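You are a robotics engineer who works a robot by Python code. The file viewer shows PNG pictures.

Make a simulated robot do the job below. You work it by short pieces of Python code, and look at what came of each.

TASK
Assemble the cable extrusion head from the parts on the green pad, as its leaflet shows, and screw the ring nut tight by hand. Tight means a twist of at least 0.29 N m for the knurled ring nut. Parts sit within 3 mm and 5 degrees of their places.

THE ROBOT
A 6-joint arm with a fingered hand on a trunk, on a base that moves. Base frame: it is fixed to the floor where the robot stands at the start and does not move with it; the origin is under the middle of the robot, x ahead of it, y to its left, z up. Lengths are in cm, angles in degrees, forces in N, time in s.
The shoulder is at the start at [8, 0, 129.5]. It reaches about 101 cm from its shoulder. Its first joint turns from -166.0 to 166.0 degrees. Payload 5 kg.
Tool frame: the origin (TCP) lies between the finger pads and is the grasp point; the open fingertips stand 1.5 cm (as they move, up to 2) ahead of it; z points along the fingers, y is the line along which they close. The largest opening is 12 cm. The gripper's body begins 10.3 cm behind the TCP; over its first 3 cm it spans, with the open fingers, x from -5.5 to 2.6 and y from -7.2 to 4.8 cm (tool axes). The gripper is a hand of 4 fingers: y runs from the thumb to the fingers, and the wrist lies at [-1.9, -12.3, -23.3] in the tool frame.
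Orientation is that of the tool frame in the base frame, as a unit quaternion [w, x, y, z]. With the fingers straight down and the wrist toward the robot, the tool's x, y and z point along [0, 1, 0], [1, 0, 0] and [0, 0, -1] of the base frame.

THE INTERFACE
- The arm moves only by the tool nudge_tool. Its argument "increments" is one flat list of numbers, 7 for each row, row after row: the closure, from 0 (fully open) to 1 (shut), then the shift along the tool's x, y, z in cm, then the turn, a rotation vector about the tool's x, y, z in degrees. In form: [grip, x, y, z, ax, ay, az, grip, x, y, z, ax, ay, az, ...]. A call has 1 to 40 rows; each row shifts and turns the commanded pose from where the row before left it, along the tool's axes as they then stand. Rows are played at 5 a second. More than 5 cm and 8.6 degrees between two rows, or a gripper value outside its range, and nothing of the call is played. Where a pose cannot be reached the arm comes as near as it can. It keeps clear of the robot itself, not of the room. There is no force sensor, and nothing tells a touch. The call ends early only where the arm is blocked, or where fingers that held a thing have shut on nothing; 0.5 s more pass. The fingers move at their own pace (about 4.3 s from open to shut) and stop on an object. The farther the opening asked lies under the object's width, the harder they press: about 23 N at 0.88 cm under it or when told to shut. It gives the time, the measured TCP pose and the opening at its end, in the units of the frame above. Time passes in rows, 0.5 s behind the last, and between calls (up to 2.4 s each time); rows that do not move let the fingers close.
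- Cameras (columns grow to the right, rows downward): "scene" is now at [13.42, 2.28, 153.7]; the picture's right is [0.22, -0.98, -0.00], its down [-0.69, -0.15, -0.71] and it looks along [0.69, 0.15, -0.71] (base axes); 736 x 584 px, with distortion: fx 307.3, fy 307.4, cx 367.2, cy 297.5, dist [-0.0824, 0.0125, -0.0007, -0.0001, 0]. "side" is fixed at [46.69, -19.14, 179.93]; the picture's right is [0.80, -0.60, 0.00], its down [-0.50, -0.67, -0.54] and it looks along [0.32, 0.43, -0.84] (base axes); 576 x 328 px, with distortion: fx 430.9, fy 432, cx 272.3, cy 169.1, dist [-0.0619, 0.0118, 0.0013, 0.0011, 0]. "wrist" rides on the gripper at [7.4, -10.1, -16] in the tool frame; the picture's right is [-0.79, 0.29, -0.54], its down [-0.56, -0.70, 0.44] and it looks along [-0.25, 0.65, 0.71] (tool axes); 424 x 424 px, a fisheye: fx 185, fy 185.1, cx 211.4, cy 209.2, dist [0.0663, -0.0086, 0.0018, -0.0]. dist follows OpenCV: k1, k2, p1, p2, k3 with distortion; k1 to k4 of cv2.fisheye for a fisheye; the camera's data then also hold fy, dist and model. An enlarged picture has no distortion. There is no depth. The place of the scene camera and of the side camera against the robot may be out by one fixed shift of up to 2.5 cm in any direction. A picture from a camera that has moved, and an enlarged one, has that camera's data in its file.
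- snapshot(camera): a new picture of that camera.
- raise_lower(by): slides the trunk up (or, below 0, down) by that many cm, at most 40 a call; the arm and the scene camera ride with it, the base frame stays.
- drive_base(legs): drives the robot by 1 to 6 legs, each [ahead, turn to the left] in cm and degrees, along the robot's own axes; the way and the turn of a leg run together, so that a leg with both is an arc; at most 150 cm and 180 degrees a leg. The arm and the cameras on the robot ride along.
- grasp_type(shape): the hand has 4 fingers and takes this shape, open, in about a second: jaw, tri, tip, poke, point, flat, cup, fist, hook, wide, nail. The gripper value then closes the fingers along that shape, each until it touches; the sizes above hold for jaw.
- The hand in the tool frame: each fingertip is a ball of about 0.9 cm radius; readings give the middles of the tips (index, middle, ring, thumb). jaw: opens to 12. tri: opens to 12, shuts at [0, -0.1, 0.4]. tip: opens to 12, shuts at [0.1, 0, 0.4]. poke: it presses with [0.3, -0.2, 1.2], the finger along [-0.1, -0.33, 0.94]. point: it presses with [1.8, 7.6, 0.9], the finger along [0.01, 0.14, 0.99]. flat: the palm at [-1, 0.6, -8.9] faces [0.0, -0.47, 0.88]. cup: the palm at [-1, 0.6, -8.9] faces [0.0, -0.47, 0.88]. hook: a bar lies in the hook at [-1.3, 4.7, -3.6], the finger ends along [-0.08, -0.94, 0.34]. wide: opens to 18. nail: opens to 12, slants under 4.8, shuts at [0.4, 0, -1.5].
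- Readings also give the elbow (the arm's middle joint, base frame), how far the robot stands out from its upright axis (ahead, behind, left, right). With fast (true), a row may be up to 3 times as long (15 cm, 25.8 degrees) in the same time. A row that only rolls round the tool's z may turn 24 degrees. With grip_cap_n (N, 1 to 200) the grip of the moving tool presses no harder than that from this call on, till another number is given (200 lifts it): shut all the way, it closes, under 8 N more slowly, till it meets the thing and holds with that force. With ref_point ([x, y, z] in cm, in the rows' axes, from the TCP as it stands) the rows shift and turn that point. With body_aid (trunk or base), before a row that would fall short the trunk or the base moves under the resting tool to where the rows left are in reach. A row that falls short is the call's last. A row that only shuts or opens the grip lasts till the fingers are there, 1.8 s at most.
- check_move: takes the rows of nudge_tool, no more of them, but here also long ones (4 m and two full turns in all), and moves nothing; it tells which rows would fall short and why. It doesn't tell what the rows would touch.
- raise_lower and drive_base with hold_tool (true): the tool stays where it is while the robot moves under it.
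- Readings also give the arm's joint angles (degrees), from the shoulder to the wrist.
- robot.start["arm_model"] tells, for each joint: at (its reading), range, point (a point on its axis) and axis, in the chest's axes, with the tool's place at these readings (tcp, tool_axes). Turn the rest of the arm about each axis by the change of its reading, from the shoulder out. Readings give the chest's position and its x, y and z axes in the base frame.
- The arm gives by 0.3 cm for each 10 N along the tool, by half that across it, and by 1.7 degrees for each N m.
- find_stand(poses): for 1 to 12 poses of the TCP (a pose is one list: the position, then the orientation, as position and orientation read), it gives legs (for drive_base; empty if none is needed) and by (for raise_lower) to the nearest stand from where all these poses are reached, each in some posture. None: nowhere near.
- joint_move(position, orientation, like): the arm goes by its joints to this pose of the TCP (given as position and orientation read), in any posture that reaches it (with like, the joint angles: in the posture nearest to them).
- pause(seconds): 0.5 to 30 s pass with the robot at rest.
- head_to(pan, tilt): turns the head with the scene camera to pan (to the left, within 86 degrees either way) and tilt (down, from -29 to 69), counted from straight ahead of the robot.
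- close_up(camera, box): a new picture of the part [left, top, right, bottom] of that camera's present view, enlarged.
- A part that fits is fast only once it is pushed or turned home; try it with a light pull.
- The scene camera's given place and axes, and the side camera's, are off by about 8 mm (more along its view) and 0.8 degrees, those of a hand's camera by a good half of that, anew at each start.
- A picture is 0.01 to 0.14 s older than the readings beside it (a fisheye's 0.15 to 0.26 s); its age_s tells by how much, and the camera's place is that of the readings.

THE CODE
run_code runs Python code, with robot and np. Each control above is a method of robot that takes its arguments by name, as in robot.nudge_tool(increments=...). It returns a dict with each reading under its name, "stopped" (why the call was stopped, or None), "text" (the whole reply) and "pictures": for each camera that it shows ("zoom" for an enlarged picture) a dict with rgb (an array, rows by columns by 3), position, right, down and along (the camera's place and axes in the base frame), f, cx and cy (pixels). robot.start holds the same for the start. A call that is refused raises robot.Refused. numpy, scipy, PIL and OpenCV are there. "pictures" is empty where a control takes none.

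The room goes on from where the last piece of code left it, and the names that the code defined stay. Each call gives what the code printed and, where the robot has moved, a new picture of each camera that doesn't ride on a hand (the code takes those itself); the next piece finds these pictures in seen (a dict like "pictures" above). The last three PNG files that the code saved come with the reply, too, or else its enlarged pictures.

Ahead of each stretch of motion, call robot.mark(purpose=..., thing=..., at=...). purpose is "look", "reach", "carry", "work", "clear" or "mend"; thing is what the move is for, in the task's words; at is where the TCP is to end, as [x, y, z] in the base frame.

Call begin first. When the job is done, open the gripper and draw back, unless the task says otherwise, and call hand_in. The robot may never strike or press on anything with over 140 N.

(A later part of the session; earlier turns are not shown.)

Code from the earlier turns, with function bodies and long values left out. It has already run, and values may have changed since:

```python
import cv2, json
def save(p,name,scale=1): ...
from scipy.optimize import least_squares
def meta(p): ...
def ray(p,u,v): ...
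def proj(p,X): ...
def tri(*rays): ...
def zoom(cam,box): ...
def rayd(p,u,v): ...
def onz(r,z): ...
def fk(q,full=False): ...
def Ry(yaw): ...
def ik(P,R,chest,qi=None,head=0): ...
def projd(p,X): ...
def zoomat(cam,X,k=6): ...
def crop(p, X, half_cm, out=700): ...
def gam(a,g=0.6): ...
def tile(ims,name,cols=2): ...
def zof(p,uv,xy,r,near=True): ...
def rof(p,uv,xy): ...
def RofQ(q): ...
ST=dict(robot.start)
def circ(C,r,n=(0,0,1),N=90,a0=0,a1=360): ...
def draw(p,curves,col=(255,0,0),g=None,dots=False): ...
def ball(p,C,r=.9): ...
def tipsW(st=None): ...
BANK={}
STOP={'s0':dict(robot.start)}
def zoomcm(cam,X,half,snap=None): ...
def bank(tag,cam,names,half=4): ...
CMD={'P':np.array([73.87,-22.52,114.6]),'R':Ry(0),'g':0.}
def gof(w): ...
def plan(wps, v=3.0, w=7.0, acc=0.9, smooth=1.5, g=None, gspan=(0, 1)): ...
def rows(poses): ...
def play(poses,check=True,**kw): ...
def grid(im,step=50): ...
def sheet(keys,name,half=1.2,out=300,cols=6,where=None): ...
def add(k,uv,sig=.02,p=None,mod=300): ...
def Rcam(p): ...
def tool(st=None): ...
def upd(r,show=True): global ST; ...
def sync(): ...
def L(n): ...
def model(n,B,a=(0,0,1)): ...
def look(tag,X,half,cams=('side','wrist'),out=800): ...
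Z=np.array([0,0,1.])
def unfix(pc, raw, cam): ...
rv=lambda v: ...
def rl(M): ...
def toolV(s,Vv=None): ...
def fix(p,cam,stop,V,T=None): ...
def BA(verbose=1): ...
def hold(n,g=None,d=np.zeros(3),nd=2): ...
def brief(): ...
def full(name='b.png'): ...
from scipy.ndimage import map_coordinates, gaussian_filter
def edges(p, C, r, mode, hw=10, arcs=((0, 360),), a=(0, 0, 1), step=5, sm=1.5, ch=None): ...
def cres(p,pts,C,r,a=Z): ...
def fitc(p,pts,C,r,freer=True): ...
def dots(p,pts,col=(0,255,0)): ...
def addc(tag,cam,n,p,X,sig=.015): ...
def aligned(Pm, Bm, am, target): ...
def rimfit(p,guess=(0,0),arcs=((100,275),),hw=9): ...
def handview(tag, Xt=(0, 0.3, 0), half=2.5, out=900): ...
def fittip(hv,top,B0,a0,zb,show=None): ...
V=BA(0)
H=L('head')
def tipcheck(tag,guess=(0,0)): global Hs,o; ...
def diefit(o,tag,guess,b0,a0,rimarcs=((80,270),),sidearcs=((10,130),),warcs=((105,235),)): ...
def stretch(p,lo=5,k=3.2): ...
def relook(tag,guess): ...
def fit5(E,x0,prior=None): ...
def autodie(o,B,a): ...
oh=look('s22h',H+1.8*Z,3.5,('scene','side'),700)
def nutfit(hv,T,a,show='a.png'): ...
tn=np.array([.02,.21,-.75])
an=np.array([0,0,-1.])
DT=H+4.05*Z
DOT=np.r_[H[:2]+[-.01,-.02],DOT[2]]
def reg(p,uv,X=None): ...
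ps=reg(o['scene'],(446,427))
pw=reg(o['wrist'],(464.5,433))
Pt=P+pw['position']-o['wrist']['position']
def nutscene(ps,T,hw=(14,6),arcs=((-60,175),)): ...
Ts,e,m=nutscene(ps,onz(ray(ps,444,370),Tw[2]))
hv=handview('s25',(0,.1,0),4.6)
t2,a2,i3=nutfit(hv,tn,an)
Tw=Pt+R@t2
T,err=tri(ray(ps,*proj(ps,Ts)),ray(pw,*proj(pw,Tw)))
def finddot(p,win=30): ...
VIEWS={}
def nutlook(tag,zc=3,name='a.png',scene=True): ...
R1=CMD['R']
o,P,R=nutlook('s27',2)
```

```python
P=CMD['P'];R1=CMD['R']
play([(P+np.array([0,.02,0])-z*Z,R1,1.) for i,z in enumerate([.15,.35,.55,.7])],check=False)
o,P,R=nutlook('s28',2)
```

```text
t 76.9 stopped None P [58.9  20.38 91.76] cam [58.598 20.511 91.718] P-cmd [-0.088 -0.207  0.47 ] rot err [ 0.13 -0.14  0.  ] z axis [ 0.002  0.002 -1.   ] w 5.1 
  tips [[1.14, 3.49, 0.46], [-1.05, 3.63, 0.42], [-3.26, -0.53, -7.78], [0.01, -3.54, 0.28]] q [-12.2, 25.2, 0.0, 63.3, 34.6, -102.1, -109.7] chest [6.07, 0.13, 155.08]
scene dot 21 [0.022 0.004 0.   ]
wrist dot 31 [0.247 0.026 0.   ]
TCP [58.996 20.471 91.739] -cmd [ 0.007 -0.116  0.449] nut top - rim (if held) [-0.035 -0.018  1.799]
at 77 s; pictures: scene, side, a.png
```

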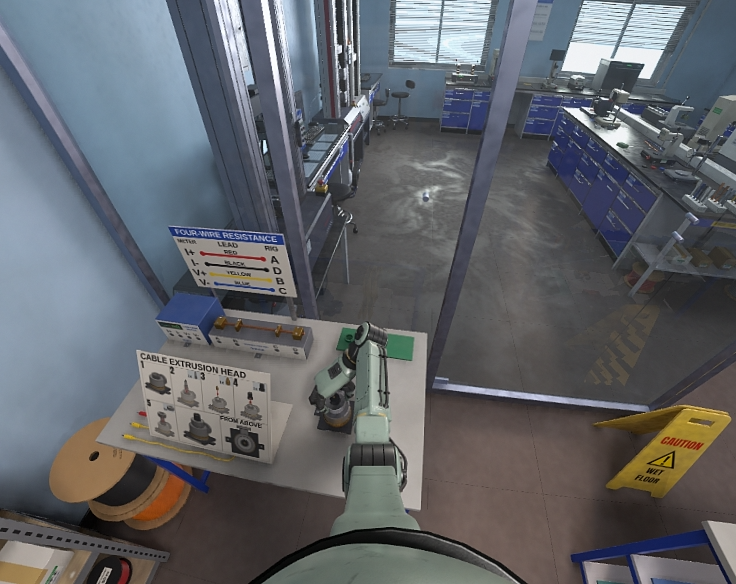

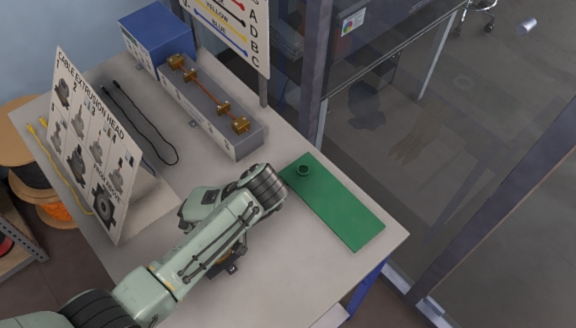

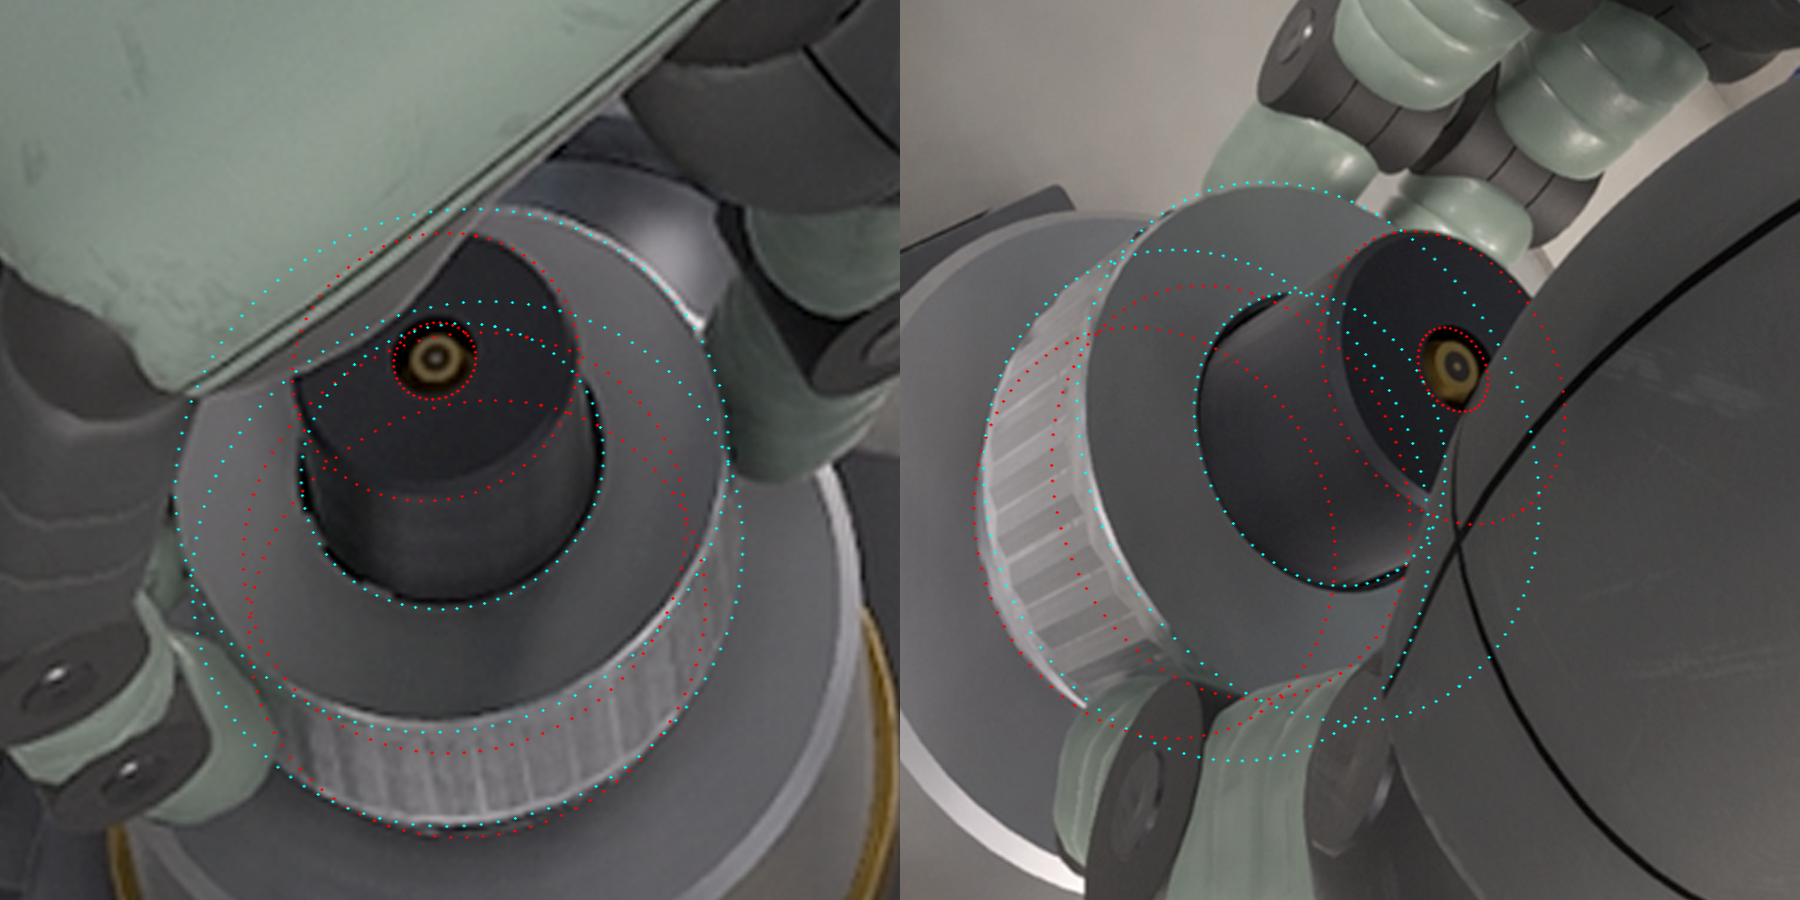

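```python
OFF=np.array([.03,-.03,0]);CN=np.array([.02,.21,0])
def onaxis(yaw,z):
    R=Ry(yaw);p=H-R@CN-OFF;p[2]=z;return p,R
def ease(total,v,acc):
    n=1
    while True:
        st=np.array([min(v,acc*(i+.7),acc*(n-i-.3)) for i in range(n)])
        if st.sum()>=total: return np.cumsum(st)/st.sum()
        n+=1
def stroke(y0,y1,z0,z1,g=1.,v=7.5,acc=2.2):
    return [(*onaxis(y0+(y1-y0)*t,z0+(z1-z0)*t),g) for t in ease(abs(y1-y0),v,acc)]
robot.mark(purpose='work',thing='screw the knurled ring nut tight',at=onaxis(-10,91.5)[0].round(1).tolist())
print(onaxis(125,91.5)[0],CMD['P'])
play(stroke(125,-10,91.48,91.38))
o,P,R=nutlook('s29',2,scene=False)
```

```text
[58.998 20.517 91.5  ] [58.988 20.587 91.29 ]
check: every row is in reach
fingertips at the last pose, as now bent (base frame): [[62.2, 21.1, 90.8], [61.9, 18.9, 90.9], [57.5, 17.4, 99.1], [55.1, 21.2, 91.0]]
t 81.7 stopped None P [58.7  20.65 91.67] cam [58.763 20.654 91.64 ] P-cmd [ 0.049 -0.045  0.29 ] rot err [ 0.08 -0.28  0.  ] z axis [ 0.005  0.001 -1.   ] w 5.1 
  tips [[1.17, 3.62, 0.51], [-1.05, 3.63, 0.42], [-3.26, -0.53, -7.78], [0.14, -3.38, 0.26]] q [-33.1, 0.3, 0.0, 97.4, -25.9, -70.5, 45.8] chest [5.98, -0.1, 154.89]
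side dot 0 [0. 0. 0.]
wrist dot 95 [-0.082 -0.016  0.   ]
TCP [58.649 20.636 91.655] -cmd [-0.002 -0.059  0.275] nut top - rim (if held) [-0.035 -0.03   1.716]
at 82 s; pictures: scene, side, a.png
```

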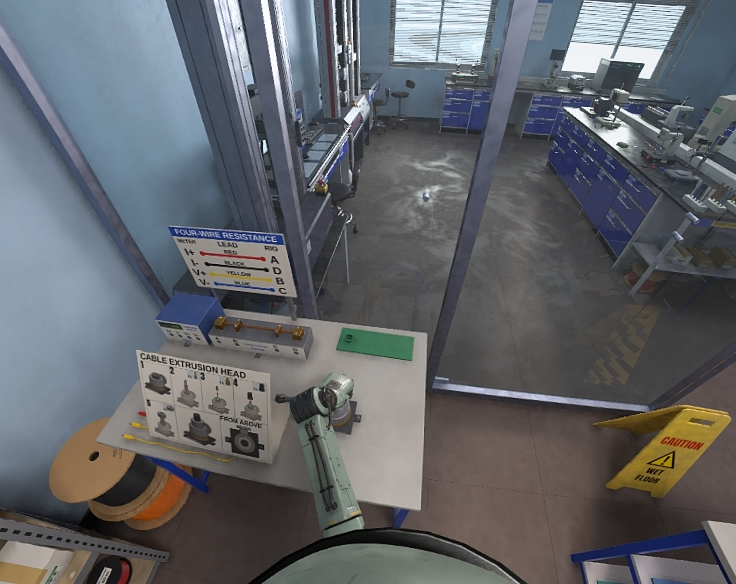

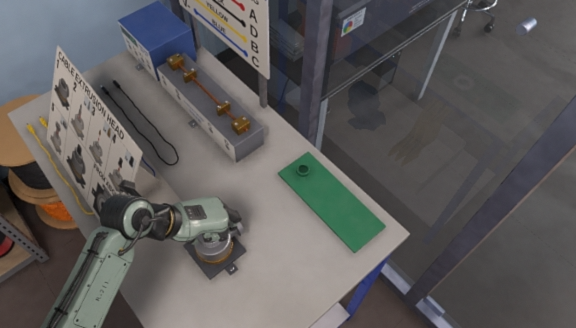

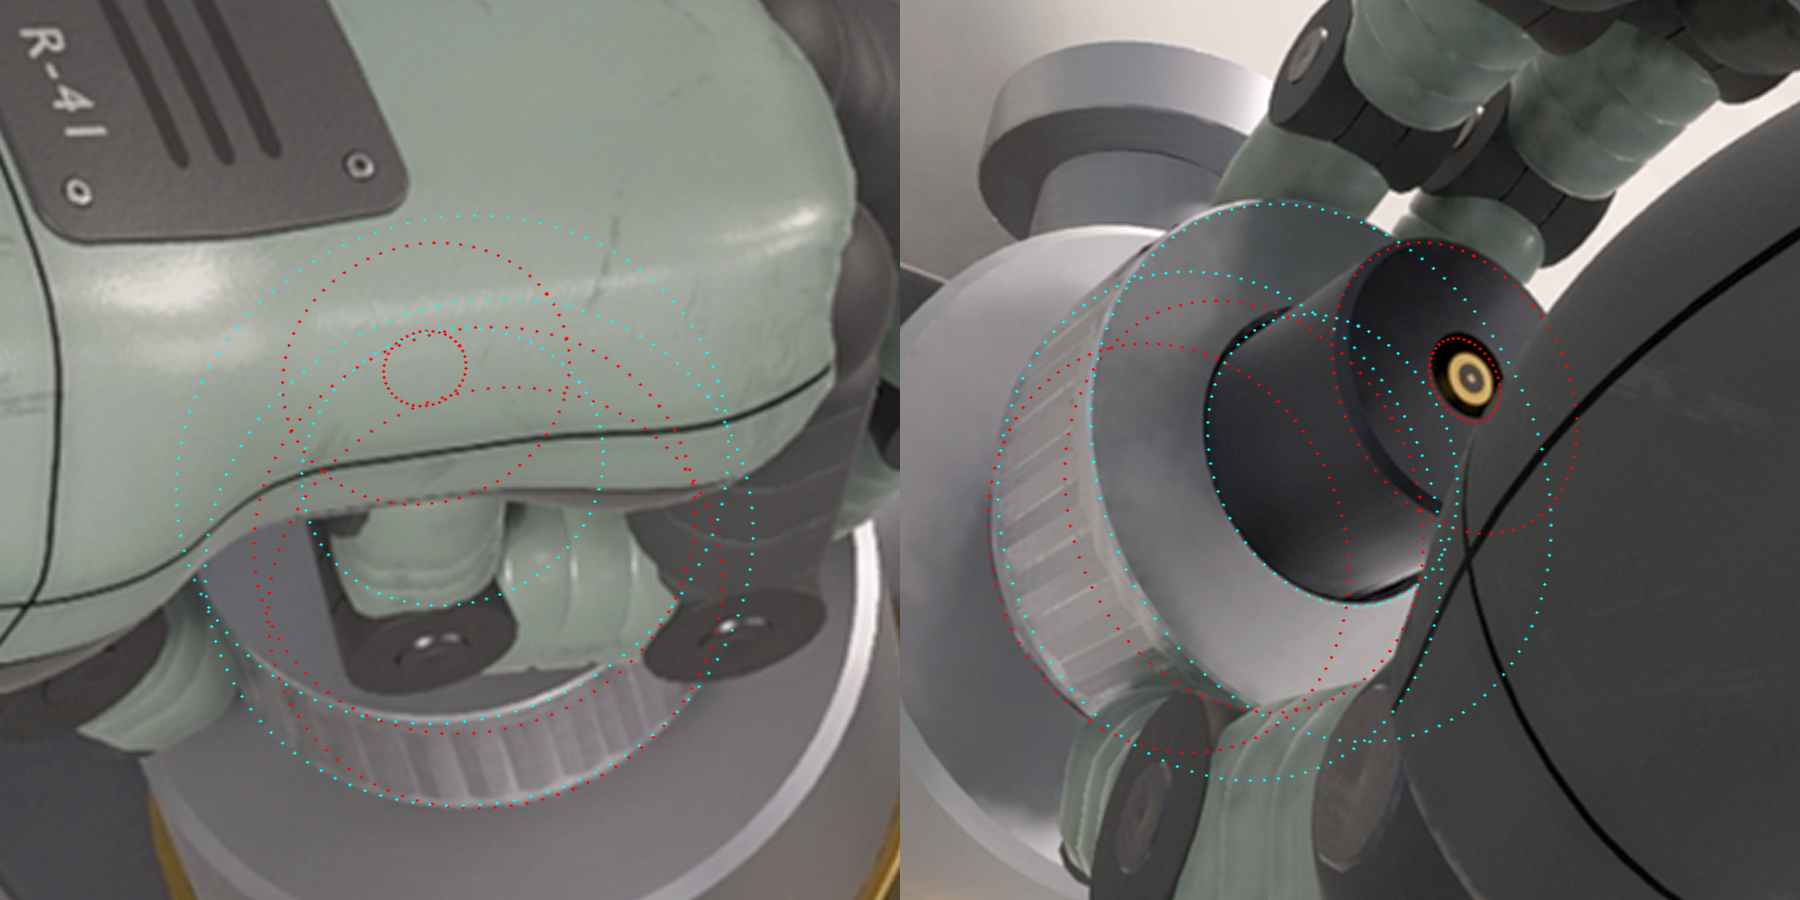

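```python
def toolview(tag,k='look'):
    return crop(fix(BANK[tag,'wrist',k],'wrist','s5',V,(np.zeros(3),np.eye(3))),np.array([0,.1,-.6]),4.8,1000)
def nutintool(hv,T0=None):
    T=tn.copy() if T0 is None else np.array(T0,float);a=np.array([0,0,-1.])
    for hw in (14,6):
        e1=edges(hv,T,1.61,'up',hw,((95,235),),a)
        s=least_squares(lambda x:cres(hv,e1,np.r_[x,T[2]],1.61,a),T[:2],loss='cauchy',f_scale=.015);T=np.r_[s.x,T[2]]
    return T
def unwrap(hv,T,a0=-115,a1=10,ppd=10):
    th=np.radians(np.arange(a0,a1,1/ppd));hh=np.linspace(-.2,2.6,84)
    X=T+np.stack([3.0*np.cos(th)[None]+0*hh[:,None],3.0*np.sin(th)[None]+0*hh[:,None],hh[:,None]+0*th[None]],-1)
    uv=proj(hv,X).astype(np.float32);im=cv2.remap(hv['rgb'],uv[...,0],uv[...,1],cv2.INTER_CUBIC).astype(float).mean(2)
    m=gaussian_filter(im,(3,60));im=np.clip(128+(im-m)*7,0,255).astype(np.uint8);im=np.stack([im]*3,-1)
    im[:4,::ppd*10]=(255,0,0);return im
ims=[]
for t in ('s25','s26','s27','s28','s29'):
    hv=toolview(t);T=nutintool(hv);print(t,T,STOP[t]['fingertips']);ims.append(unwrap(hv,T))
tile(ims,'a.png',1)
```

```text
s25 [ 0.009  0.166 -0.75 ] [[1.14, 3.49, 0.46], [-1.11, 3.64, 0.57], [-3.26, -0.53, -7.78], [0.01, -3.54, 0.28]]
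s26 [-0.002  0.162 -0.75 ] [[1.14, 3.49, 0.46], [-1.11, 3.64, 0.57], [-3.26, -0.53, -7.78], [0.01, -3.54, 0.28]]
s27 [ 0.04  0.17 -0.75] [[1.14, 3.49, 0.46], [-1.11, 3.64, 0.57], [-3.26, -0.53, -7.78], [0.01, -3.54, 0.28]]
s28 [-0.012  0.184 -0.75 ] [[1.14, 3.49, 0.46], [-1.05, 3.63, 0.42], [-3.26, -0.53, -7.78], [0.01, -3.54, 0.28]]
s29 [ 0.098  0.24  -0.75 ] [[1.17, 3.62, 0.51], [-1.05, 3.63, 0.42], [-3.26, -0.53, -7.78], [0.14, -3.38, 0.26]]
at 82 s; pictures: a.png
```

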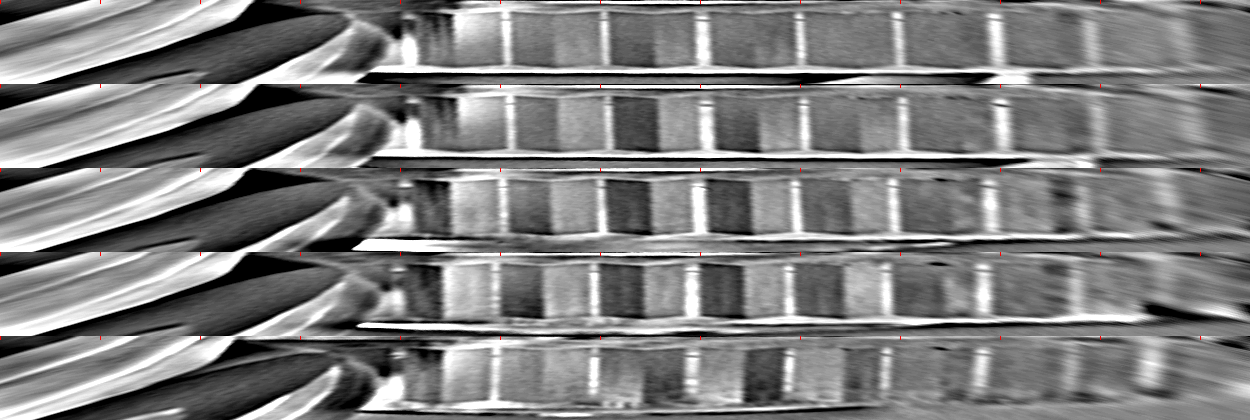

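```python
def regrip(y0,y1,z,cap=15):
    P0,R0_=CMD['P'].copy(),CMD['R'].copy();C=H-OFF;C[2]=z
    ps=[(P0+(C-P0)*np.array([t,t,min(1,t*2+.3)]),R0_,gof(w)) for t,w in [(.02,5.7),(.15,6.3),(.6,6.9),(1,7.5)]]
    ts=ease(abs(y1-y0),14,3.5)
    ps+=[(C,Ry(y0+(y1-y0)*t),gof(7.5 if i<len(ts)-2 else 7.1)) for i,t in enumerate(ts)]
    P1,R1=onaxis(y1,z)
    ps+=[(C+(P1-C)*t,R1,gof(w)) for t,w in [(.6,6.6),(1,6.1),(1,5.6),(1,0)]]
    c=robot.check_move(increments=rows(ps))
    if 'every row is in reach' not in c: print(c['text']);raise RuntimeError('reach')
    return play(ps,check=False,grip_cap_n=cap)
def nutheight(tag):
    o,P,R=VIEWS[tag];p=o['wrist'];hv=toolview(tag);T=nutintool(hv)
    X,err=tri((p['position'],(lambda d:d/np.linalg.norm(d))(P+R@T-p['position'])),(H,Z));print(tag,'nut in tool',T,'nut top over rim %.3f'%(X[2]-H[2]),err);return unwrap(hv,T)
r=regrip(-10,165,91.62)
o,P,R=nutlook('s30',2,'b.png')
if not r['stopped'] and 4.9<ST['grip_width']<5.6:
    play(stroke(165,-10,91.56,91.4),check=False)
    o,P,R=nutlook('s31',2,'c.png',scene=False)
tile([nutheight(t) for t in ('s28','s29','s30','s31') if t in VIEWS],'a.png',1)
```

```text
t 89.5 stopped None P [59.01 20.41 91.6 ] cam [58.715 20.274 91.635] P-cmd [-0.06  -0.233 -0.02 ] rot err [-0.14 -0.08  0.02] z axis [ 0.001 -0.002 -1.   ] w 4.96 
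  tips [[1.07, 3.53, 0.54], [-1.02, 3.52, 0.4], [-3.37, -0.84, -7.33], [0.0, -3.48, 0.42]] q [-18.6, 37.3, 0.0, 42.3, 20.7, -110.4, -144.5] chest [5.98, -0.07, 154.89]
scene dot 0 [0. 0. 0.]
wrist dot 17 [0.237 0.21  0.   ]
TCP [59.1   20.552 91.618] -cmd [ 0.03  -0.091 -0.002] nut top - rim (if held) [-0.001 -0.059  1.677]
t 95.4 stopped None P [58.6  20.69 91.47] cam [58.721 20.751 91.485] P-cmd [-0.051 -0.005  0.07 ] rot err [ 0.44 -0.28 -0.08] z axis [ 0.005  0.008 -1.   ] w 5.09 
  tips [[1.08, 3.63, 0.49], [-1.1, 3.58, 0.35], [-3.35, -0.49, -7.85], [0.09, -3.35, 0.3]] q [-33.1, 0.1, 0.0, 97.2, -25.8, -70.0, 46.2] chest [6.03, -0.09, 154.89]
side dot 0 [0. 0. 0.]
wrist dot 67 [-0.084  0.015  0.   ]
TCP [58.576 20.736 91.477] -cmd [-0.075  0.041  0.077] nut top - rim (if held) [-0.109  0.065  1.538]
s28 nut in tool [-0.012  0.184 -0.75 ] nut top over rim 1.773 [0.0, 0.0]
s29 nut in tool [ 0.098  0.24  -0.75 ] nut top over rim 1.684 [0.02, 0.02]
s30 nut in tool [-0.046  0.207 -0.75 ] nut top over rim 1.666 [0.01, 0.01]
s31 nut in tool [ 0.008  0.363 -0.75 ] nut top over rim 1.550 [0.02, 0.02]
at 95 s; pictures: scene, side, b.png, c.png, a.png
```

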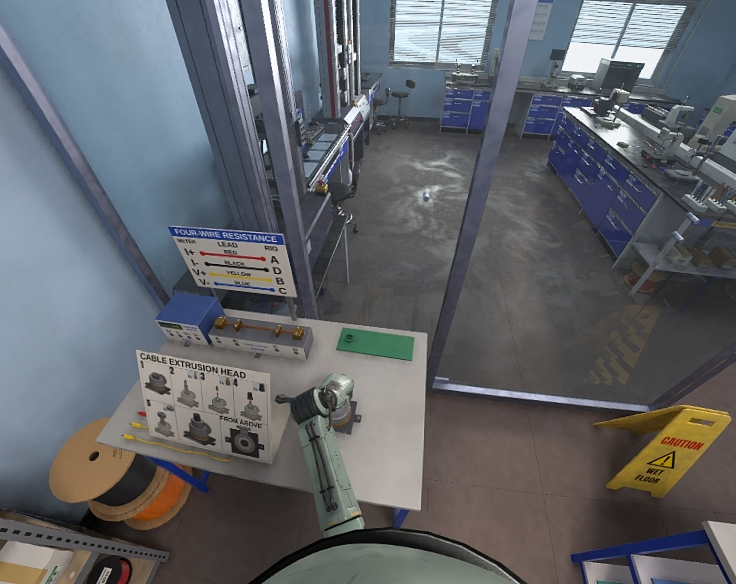

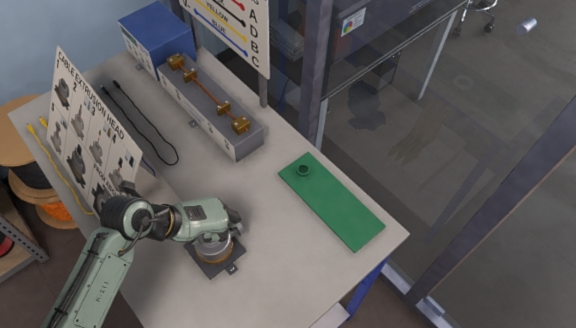

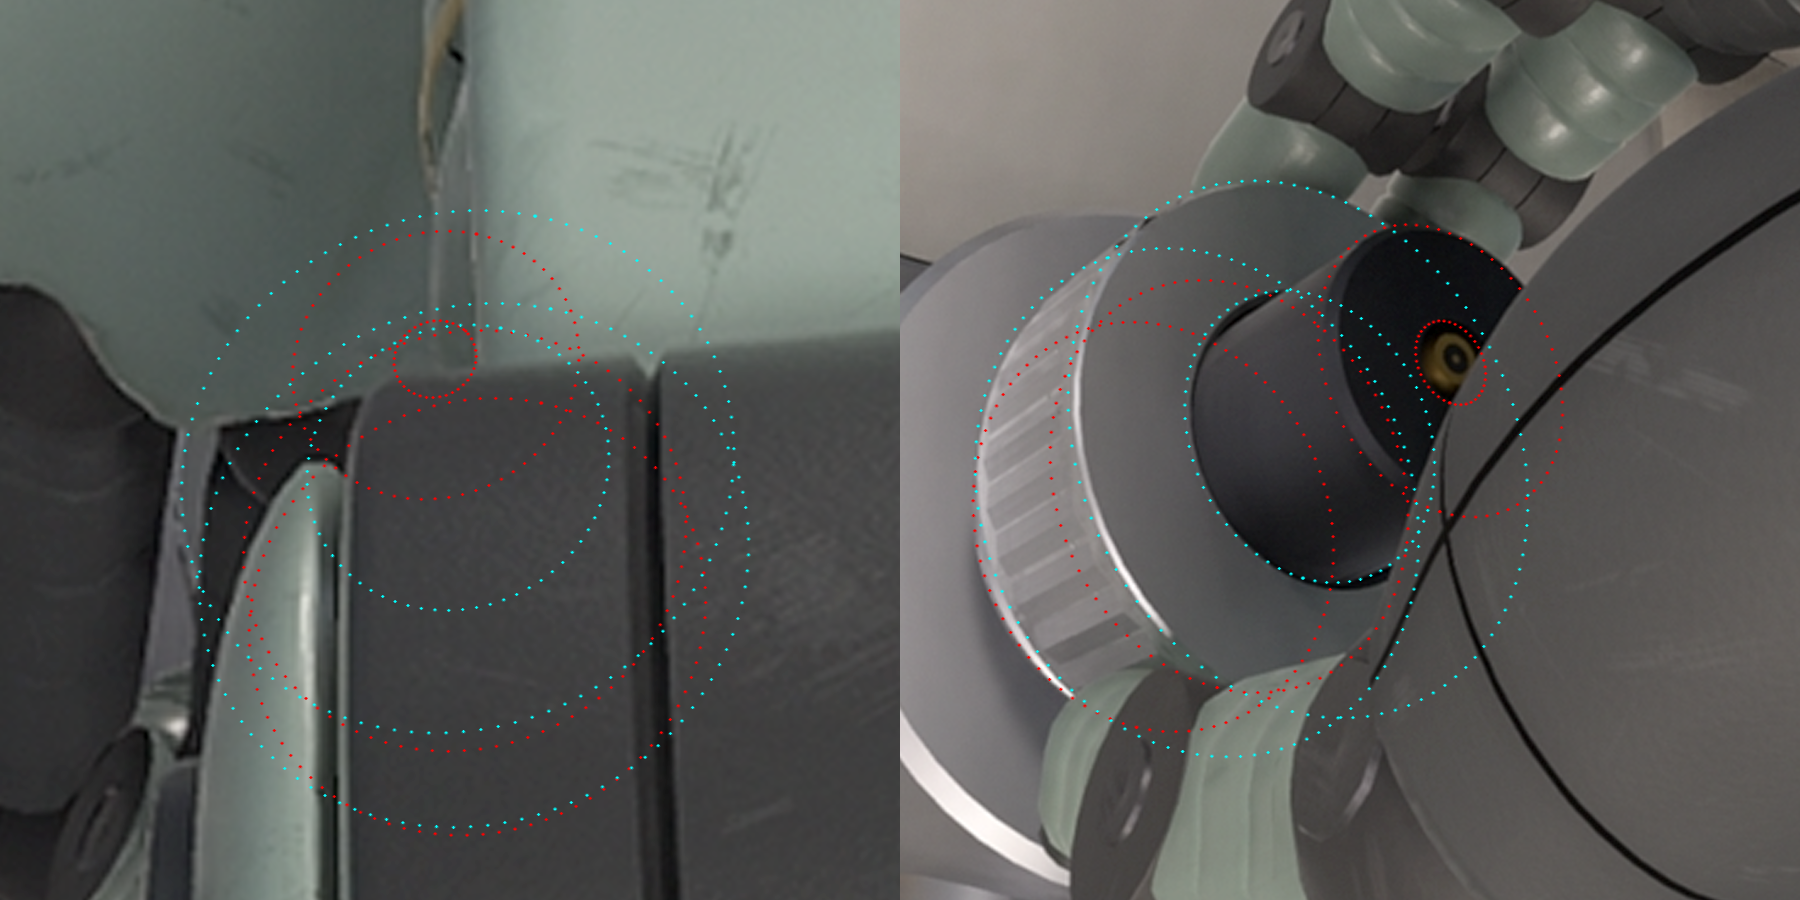

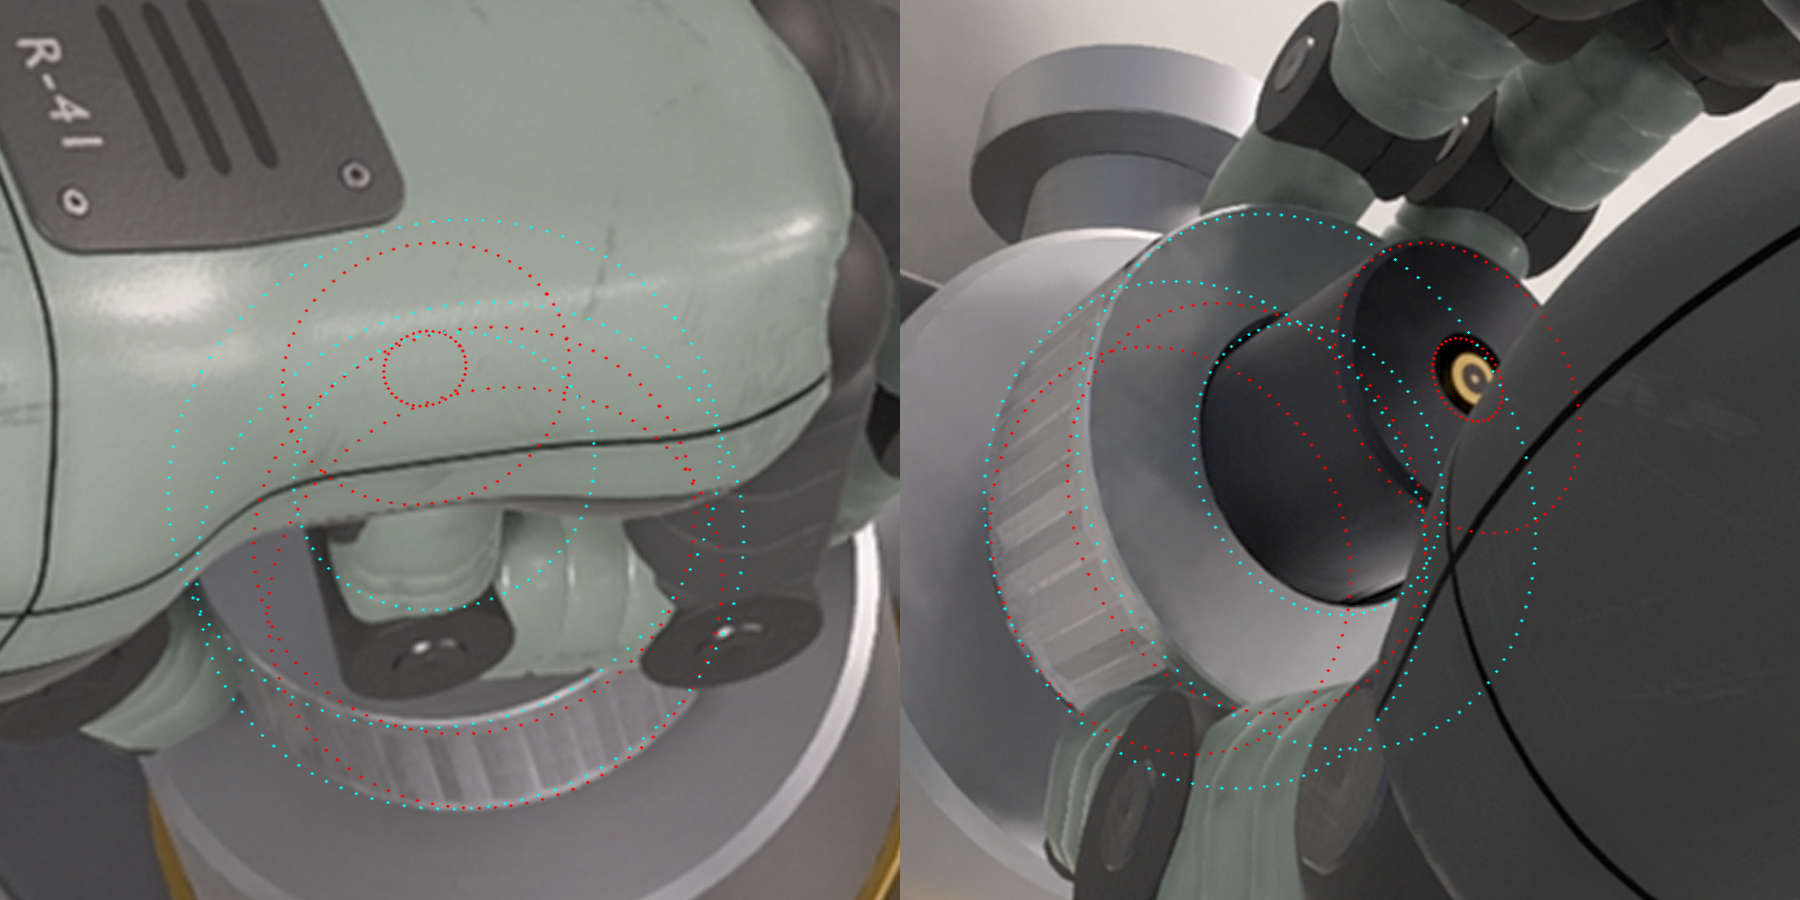

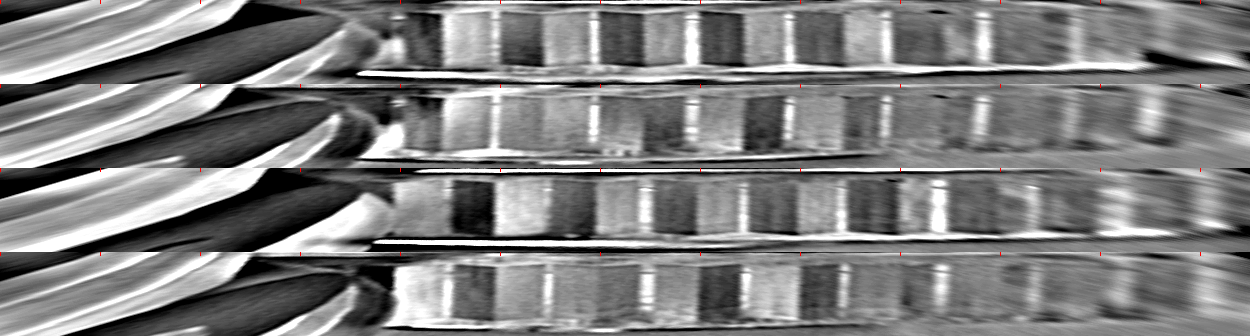

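```python
OFF=np.array([0,-.03,0]);CN=np.array([.0,.19,0])
def cycle(ta,tb,top,cap=15):
    z=H[2]+top-.68-.02
    r=regrip(-10,165,z,cap)
    o,P,R=nutlook(ta,2,'x.png',scene=False)
    if not r['stopped'] and 4.7<ST['grip_width']<5.6:
        play(stroke(165,-10,z-.04,z-.16),check=False)
        o,P,R=nutlook(tb,2,'x.png',scene=False)
    tile([nutheight(t) for t in (ta,tb) if t in VIEWS],'a.png',1)
cycle('s32','s33',1.55)
```

```text
t 102.4 stopped None P [59.03 20.49 91.56] cam [58.624 20.496 91.465] P-cmd [-0.045 -0.139  0.02 ] rot err [ 0.11 -0.02 -0.07] z axis [ 0.     0.002 -1.   ] w 5.06 
  tips [[1.14, 3.52, 0.5], [-1.06, 3.55, 0.43], [-3.32, -0.92, -7.31], [0.02, -3.52, 0.3]] q [-18.6, 37.0, 0.0, 42.6, 21.0, -110.3, -144.5] chest [6.02, -0.07, 154.89]
side dot 14 [0. 0. 0.]
wrist dot 19 [0.249 0.125 0.   ]
TCP [59.076 20.618 91.512] -cmd [ 0.001 -0.011 -0.028] nut top - rim (if held) [-0.024  0.004  1.572]
t 108.1 stopped None P [58.66 20.58 91.37] cam [58.891 20.617 91.346] P-cmd [-0.044 -0.131 -0.01 ] rot err [ 0.25 -0.36  0.23] z axis [ 0.006  0.004 -1.   ] w 5.06 
  tips [[1.19, 3.47, 0.44], [-1.06, 3.55, 0.43], [-3.25, -0.46, -7.65], [-0.06, -3.41, 0.23]] q [-33.0, 0.2, 0.0, 96.9, -25.8, -69.7, 45.9] chest [5.96, -0.15, 154.88]
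side dot 0 [0. 0. 0.]
wrist dot 62 [-0.075  0.071  0.   ]
TCP [58.7   20.67  91.358] -cmd [-0.004 -0.041 -0.022] nut top - rim (if held) [0.014 0.003 1.419]
s32 nut in tool [ 0.02   0.172 -0.75 ] nut top over rim 1.556 [0.0, 0.0]
s33 nut in tool [ 0.028  0.251 -0.75 ] nut top over rim 1.466 [0.02, 0.02]
at 108 s; pictures: scene, side, x.png, a.png
```

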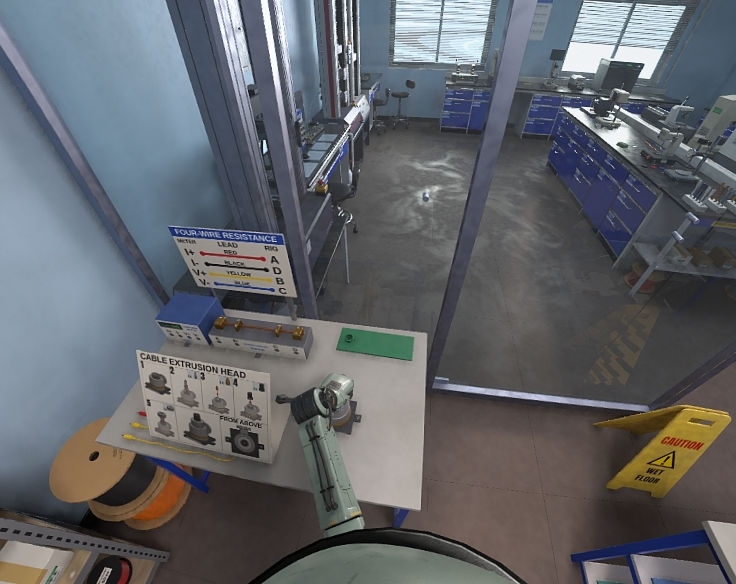

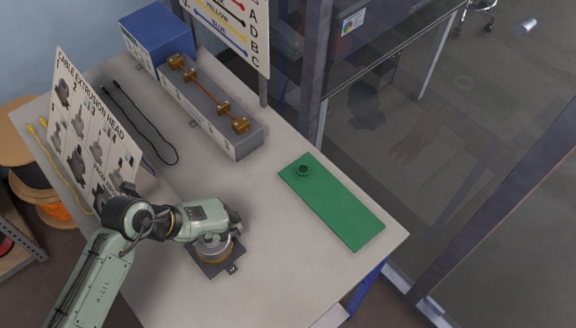

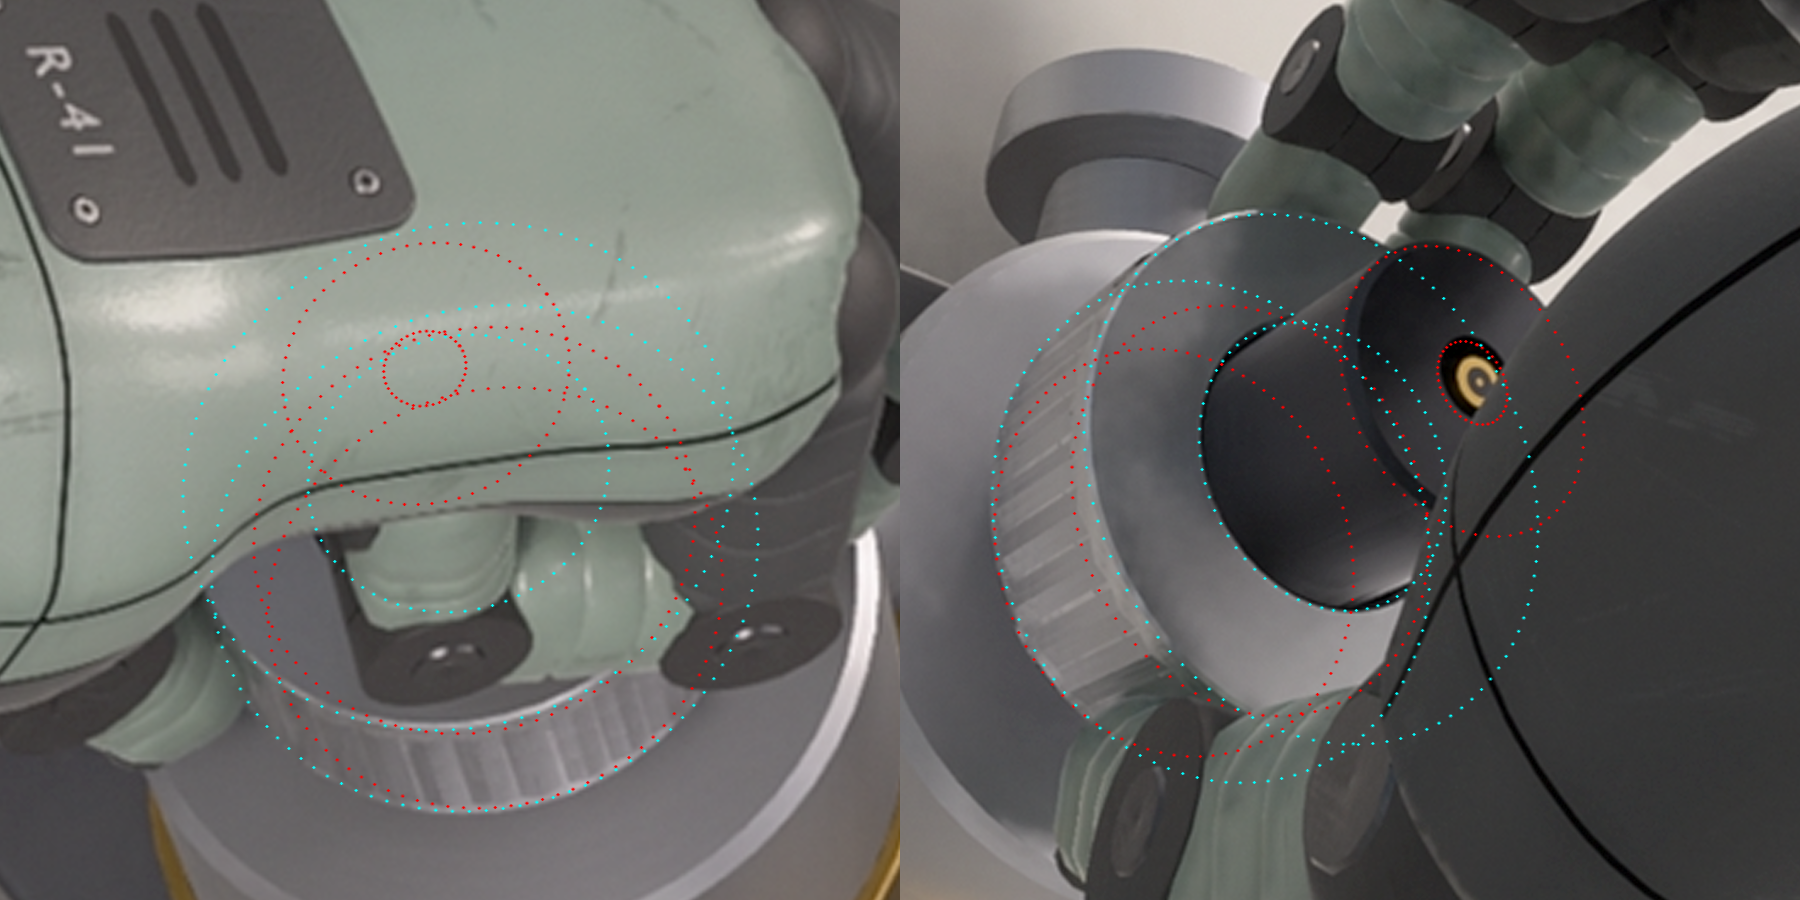

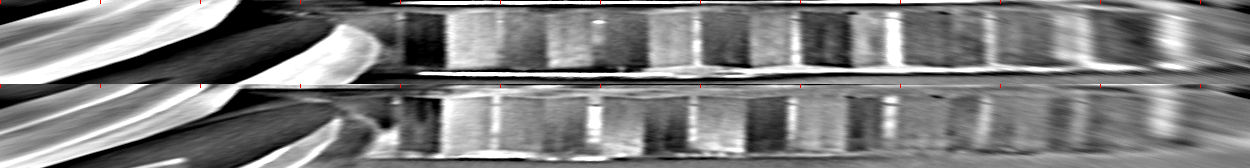

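```python
def cycle(ta,tb,top,cap=15,y1=-10):
    z=H[2]+top-.62
    r=regrip(-10,165,z,cap)
    o,P,R=nutlook(ta,2,'x.png',scene=False)
    if not r['stopped'] and 4.7<ST['grip_width']<5.6:
        play(stroke(165,y1,z-.02,z-.02-.2*(165-y1)/360),check=False)
        o,P,R=nutlook(tb,2,'x.png',scene=y1>50)
    tile([nutheight(t) for t in (ta,tb) if t in VIEWS],'a.png',1)
cycle('s34','s35',1.46)
```

```text
t 115.3 stopped None P [58.92 20.54 91.23] cam [58.672 20.498 91.271] P-cmd [-0.155 -0.089 -0.3  ] rot err [-0.02  0.1   0.09] z axis [-0.002 -0.    -1.   ] w 5.14 
  tips [[1.18, 3.46, 0.58], [-1.06, 3.55, 0.43], [-3.34, -0.76, -7.26], [-0.03, -3.53, 0.18]] q [-18.6, 37.7, 0.0, 40.8, 20.8, -109.4, -144.9] chest [5.98, -0.07, 154.89]
side dot 13 [0. 0. 0.]
wrist dot 14 [0.287 0.125 0.   ]
TCP [59.083 20.644 91.25 ] -cmd [ 0.008  0.015 -0.28 ] nut top - rim (if held) [-0.015  0.031  1.311]
t 121.1 stopped None P [58.72 20.64 91.26] cam [58.816 20.665 91.216] P-cmd [ 0.016 -0.071 -0.153] rot err [-0.19 -0.04  0.37] z axis [ 0.001 -0.003 -1.   ] w 5.08 
  tips [[1.12, 3.68, 0.49], [-1.24, 3.62, 0.41], [-3.48, -0.52, -7.63], [-0.03, -3.36, 0.32]] q [-33.0, 0.3, 0.0, 96.6, -25.8, -70.0, 45.6] chest [6.1, 0.0, 154.83]
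side dot 0 [0. 0. 0.]
wrist dot 51 [-0.148  0.045  0.   ]
TCP [58.62  20.697 91.238] -cmd [-0.085 -0.014 -0.175] nut top - rim (if held) [-0.062  0.036  1.298]
s34 nut in tool [-0.024  0.276 -0.75 ] nut top over rim 1.452 [0.0, 0.0]
s35 nut in tool [-0.001  0.334 -0.75 ] nut top over rim 1.352 [0.02, 0.02]
at 121 s; pictures: scene, side, x.png, a.png
```

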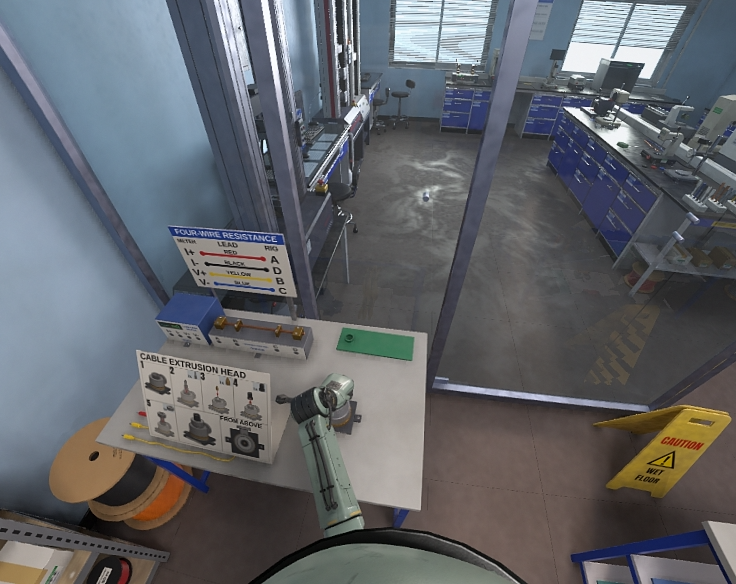

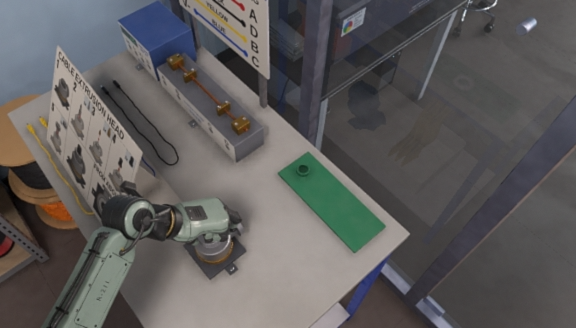

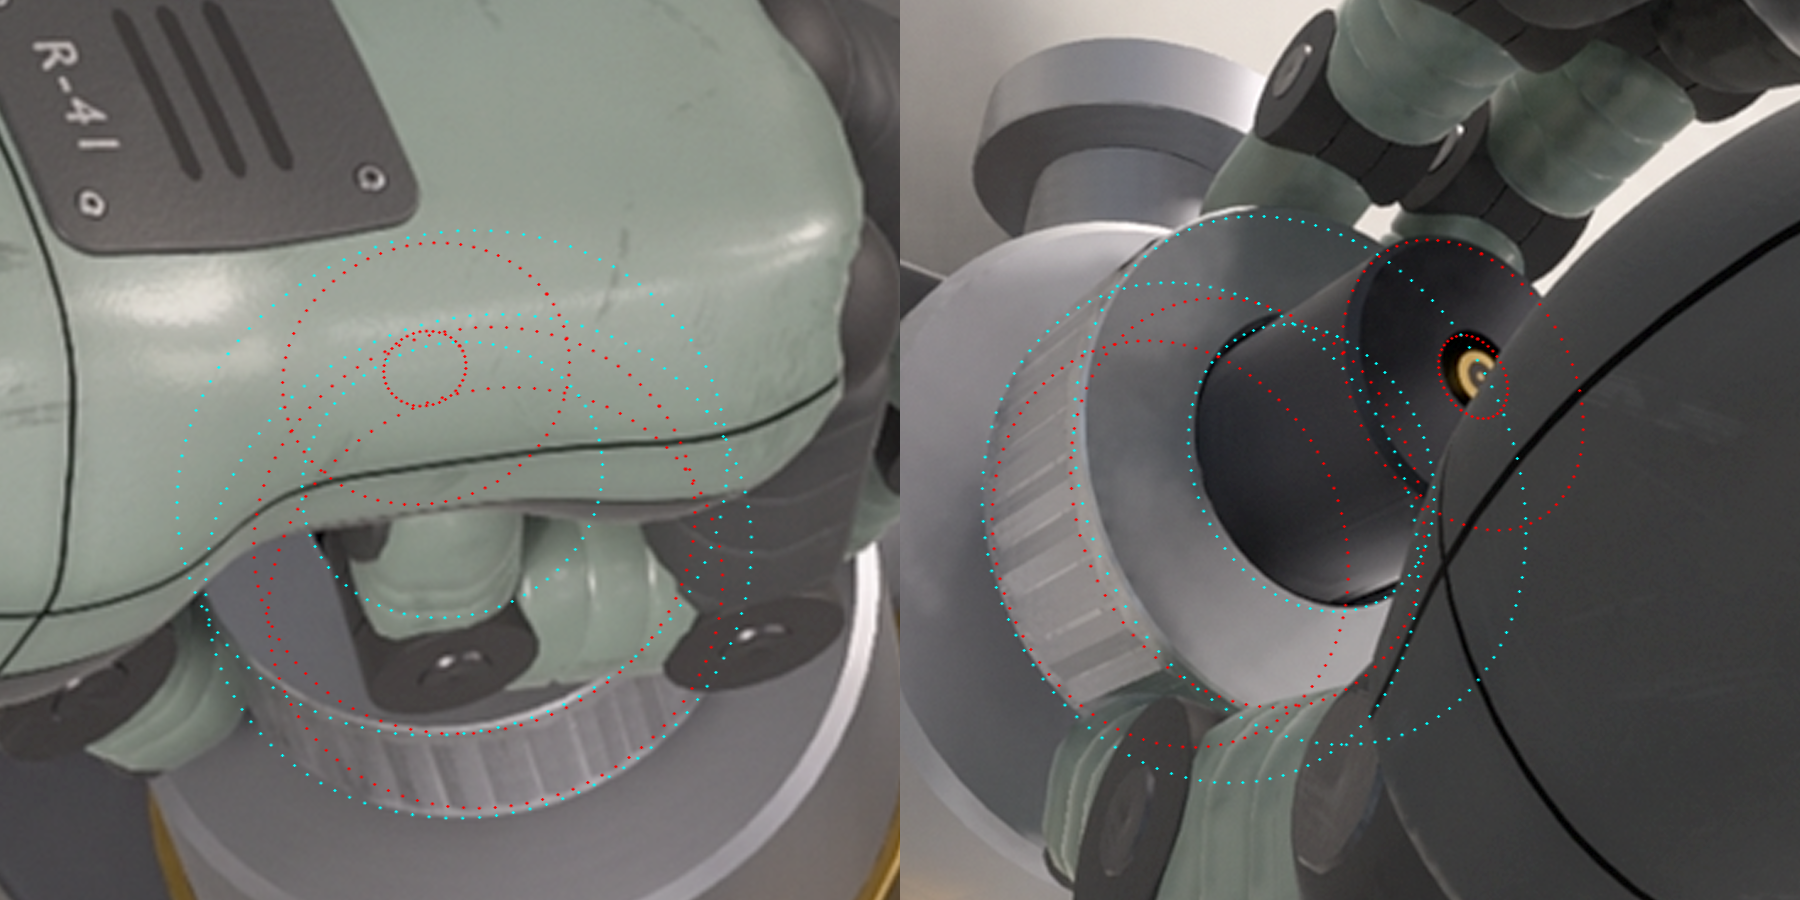

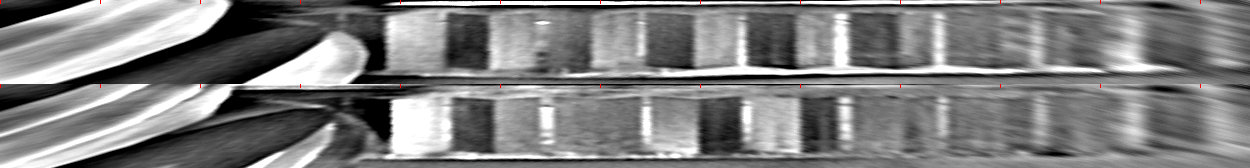

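```python
CMD['P']=CMD['P']+np.array([-.03,0,-.17])
cycle('s36','s37',1.35,cap=18,y1=80)
```

```text
t 128.4 stopped None P [58.99 20.53 91.5 ] cam [58.648 20.347 91.449] P-cmd [-0.085 -0.099  0.08 ] rot err [-0.32  0.09  0.13] z axis [-0.002 -0.006 -1.   ] w 5.1 
  tips [[1.13, 3.49, 0.56], [-1.11, 3.51, 0.5], [-3.31, -0.8, -7.48], [-0.04, -3.48, 0.35]] q [-18.7, 37.6, 0.0, 41.4, 20.6, -109.9, -144.8] chest [6.09, 0.03, 154.87]
side dot 14 [0. 0. 0.]
wrist dot 19 [0.28  0.162 0.   ]
TCP [59.099 20.601 91.474] -cmd [ 0.024 -0.028  0.054] nut top - rim (if held) [ 0.001 -0.008  1.534]
t 131.8 stopped None P [58.83 20.48 91.43] cam [58.633 20.539 91.514] P-cmd [-0.029 -0.011  0.077] rot err [0.16 0.14 0.37] z axis [-0.002  0.003 -1.   ] w 5.04 
  tips [[1.13, 3.49, 0.56], [-1.11, 3.58, 0.46], [-3.23, -0.48, -7.73], [-0.04, -3.48, 0.35]] q [-10.2, 10.5, 0.0, 84.5, 35.0, -82.4, -71.0] chest [6.07, 0.04, 154.87]
scene dot 12 [0.023 0.005 0.   ]
wrist dot 21 [ 0.092 -0.099  0.   ]
TCP [58.824 20.41  91.472] -cmd [-0.034 -0.081  0.119] nut top - rim (if held) [-0.05  -0.029  1.532]
s36 nut in tool [ 0.078  0.113 -0.75 ] nut top over rim 1.380 [0.0, 0.0]
s37 nut in tool [ 0.052  0.151 -0.75 ] nut top over rim 1.375 [0.0, 0.0]
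at 132 s; pictures: scene, side, x.png, a.png
```

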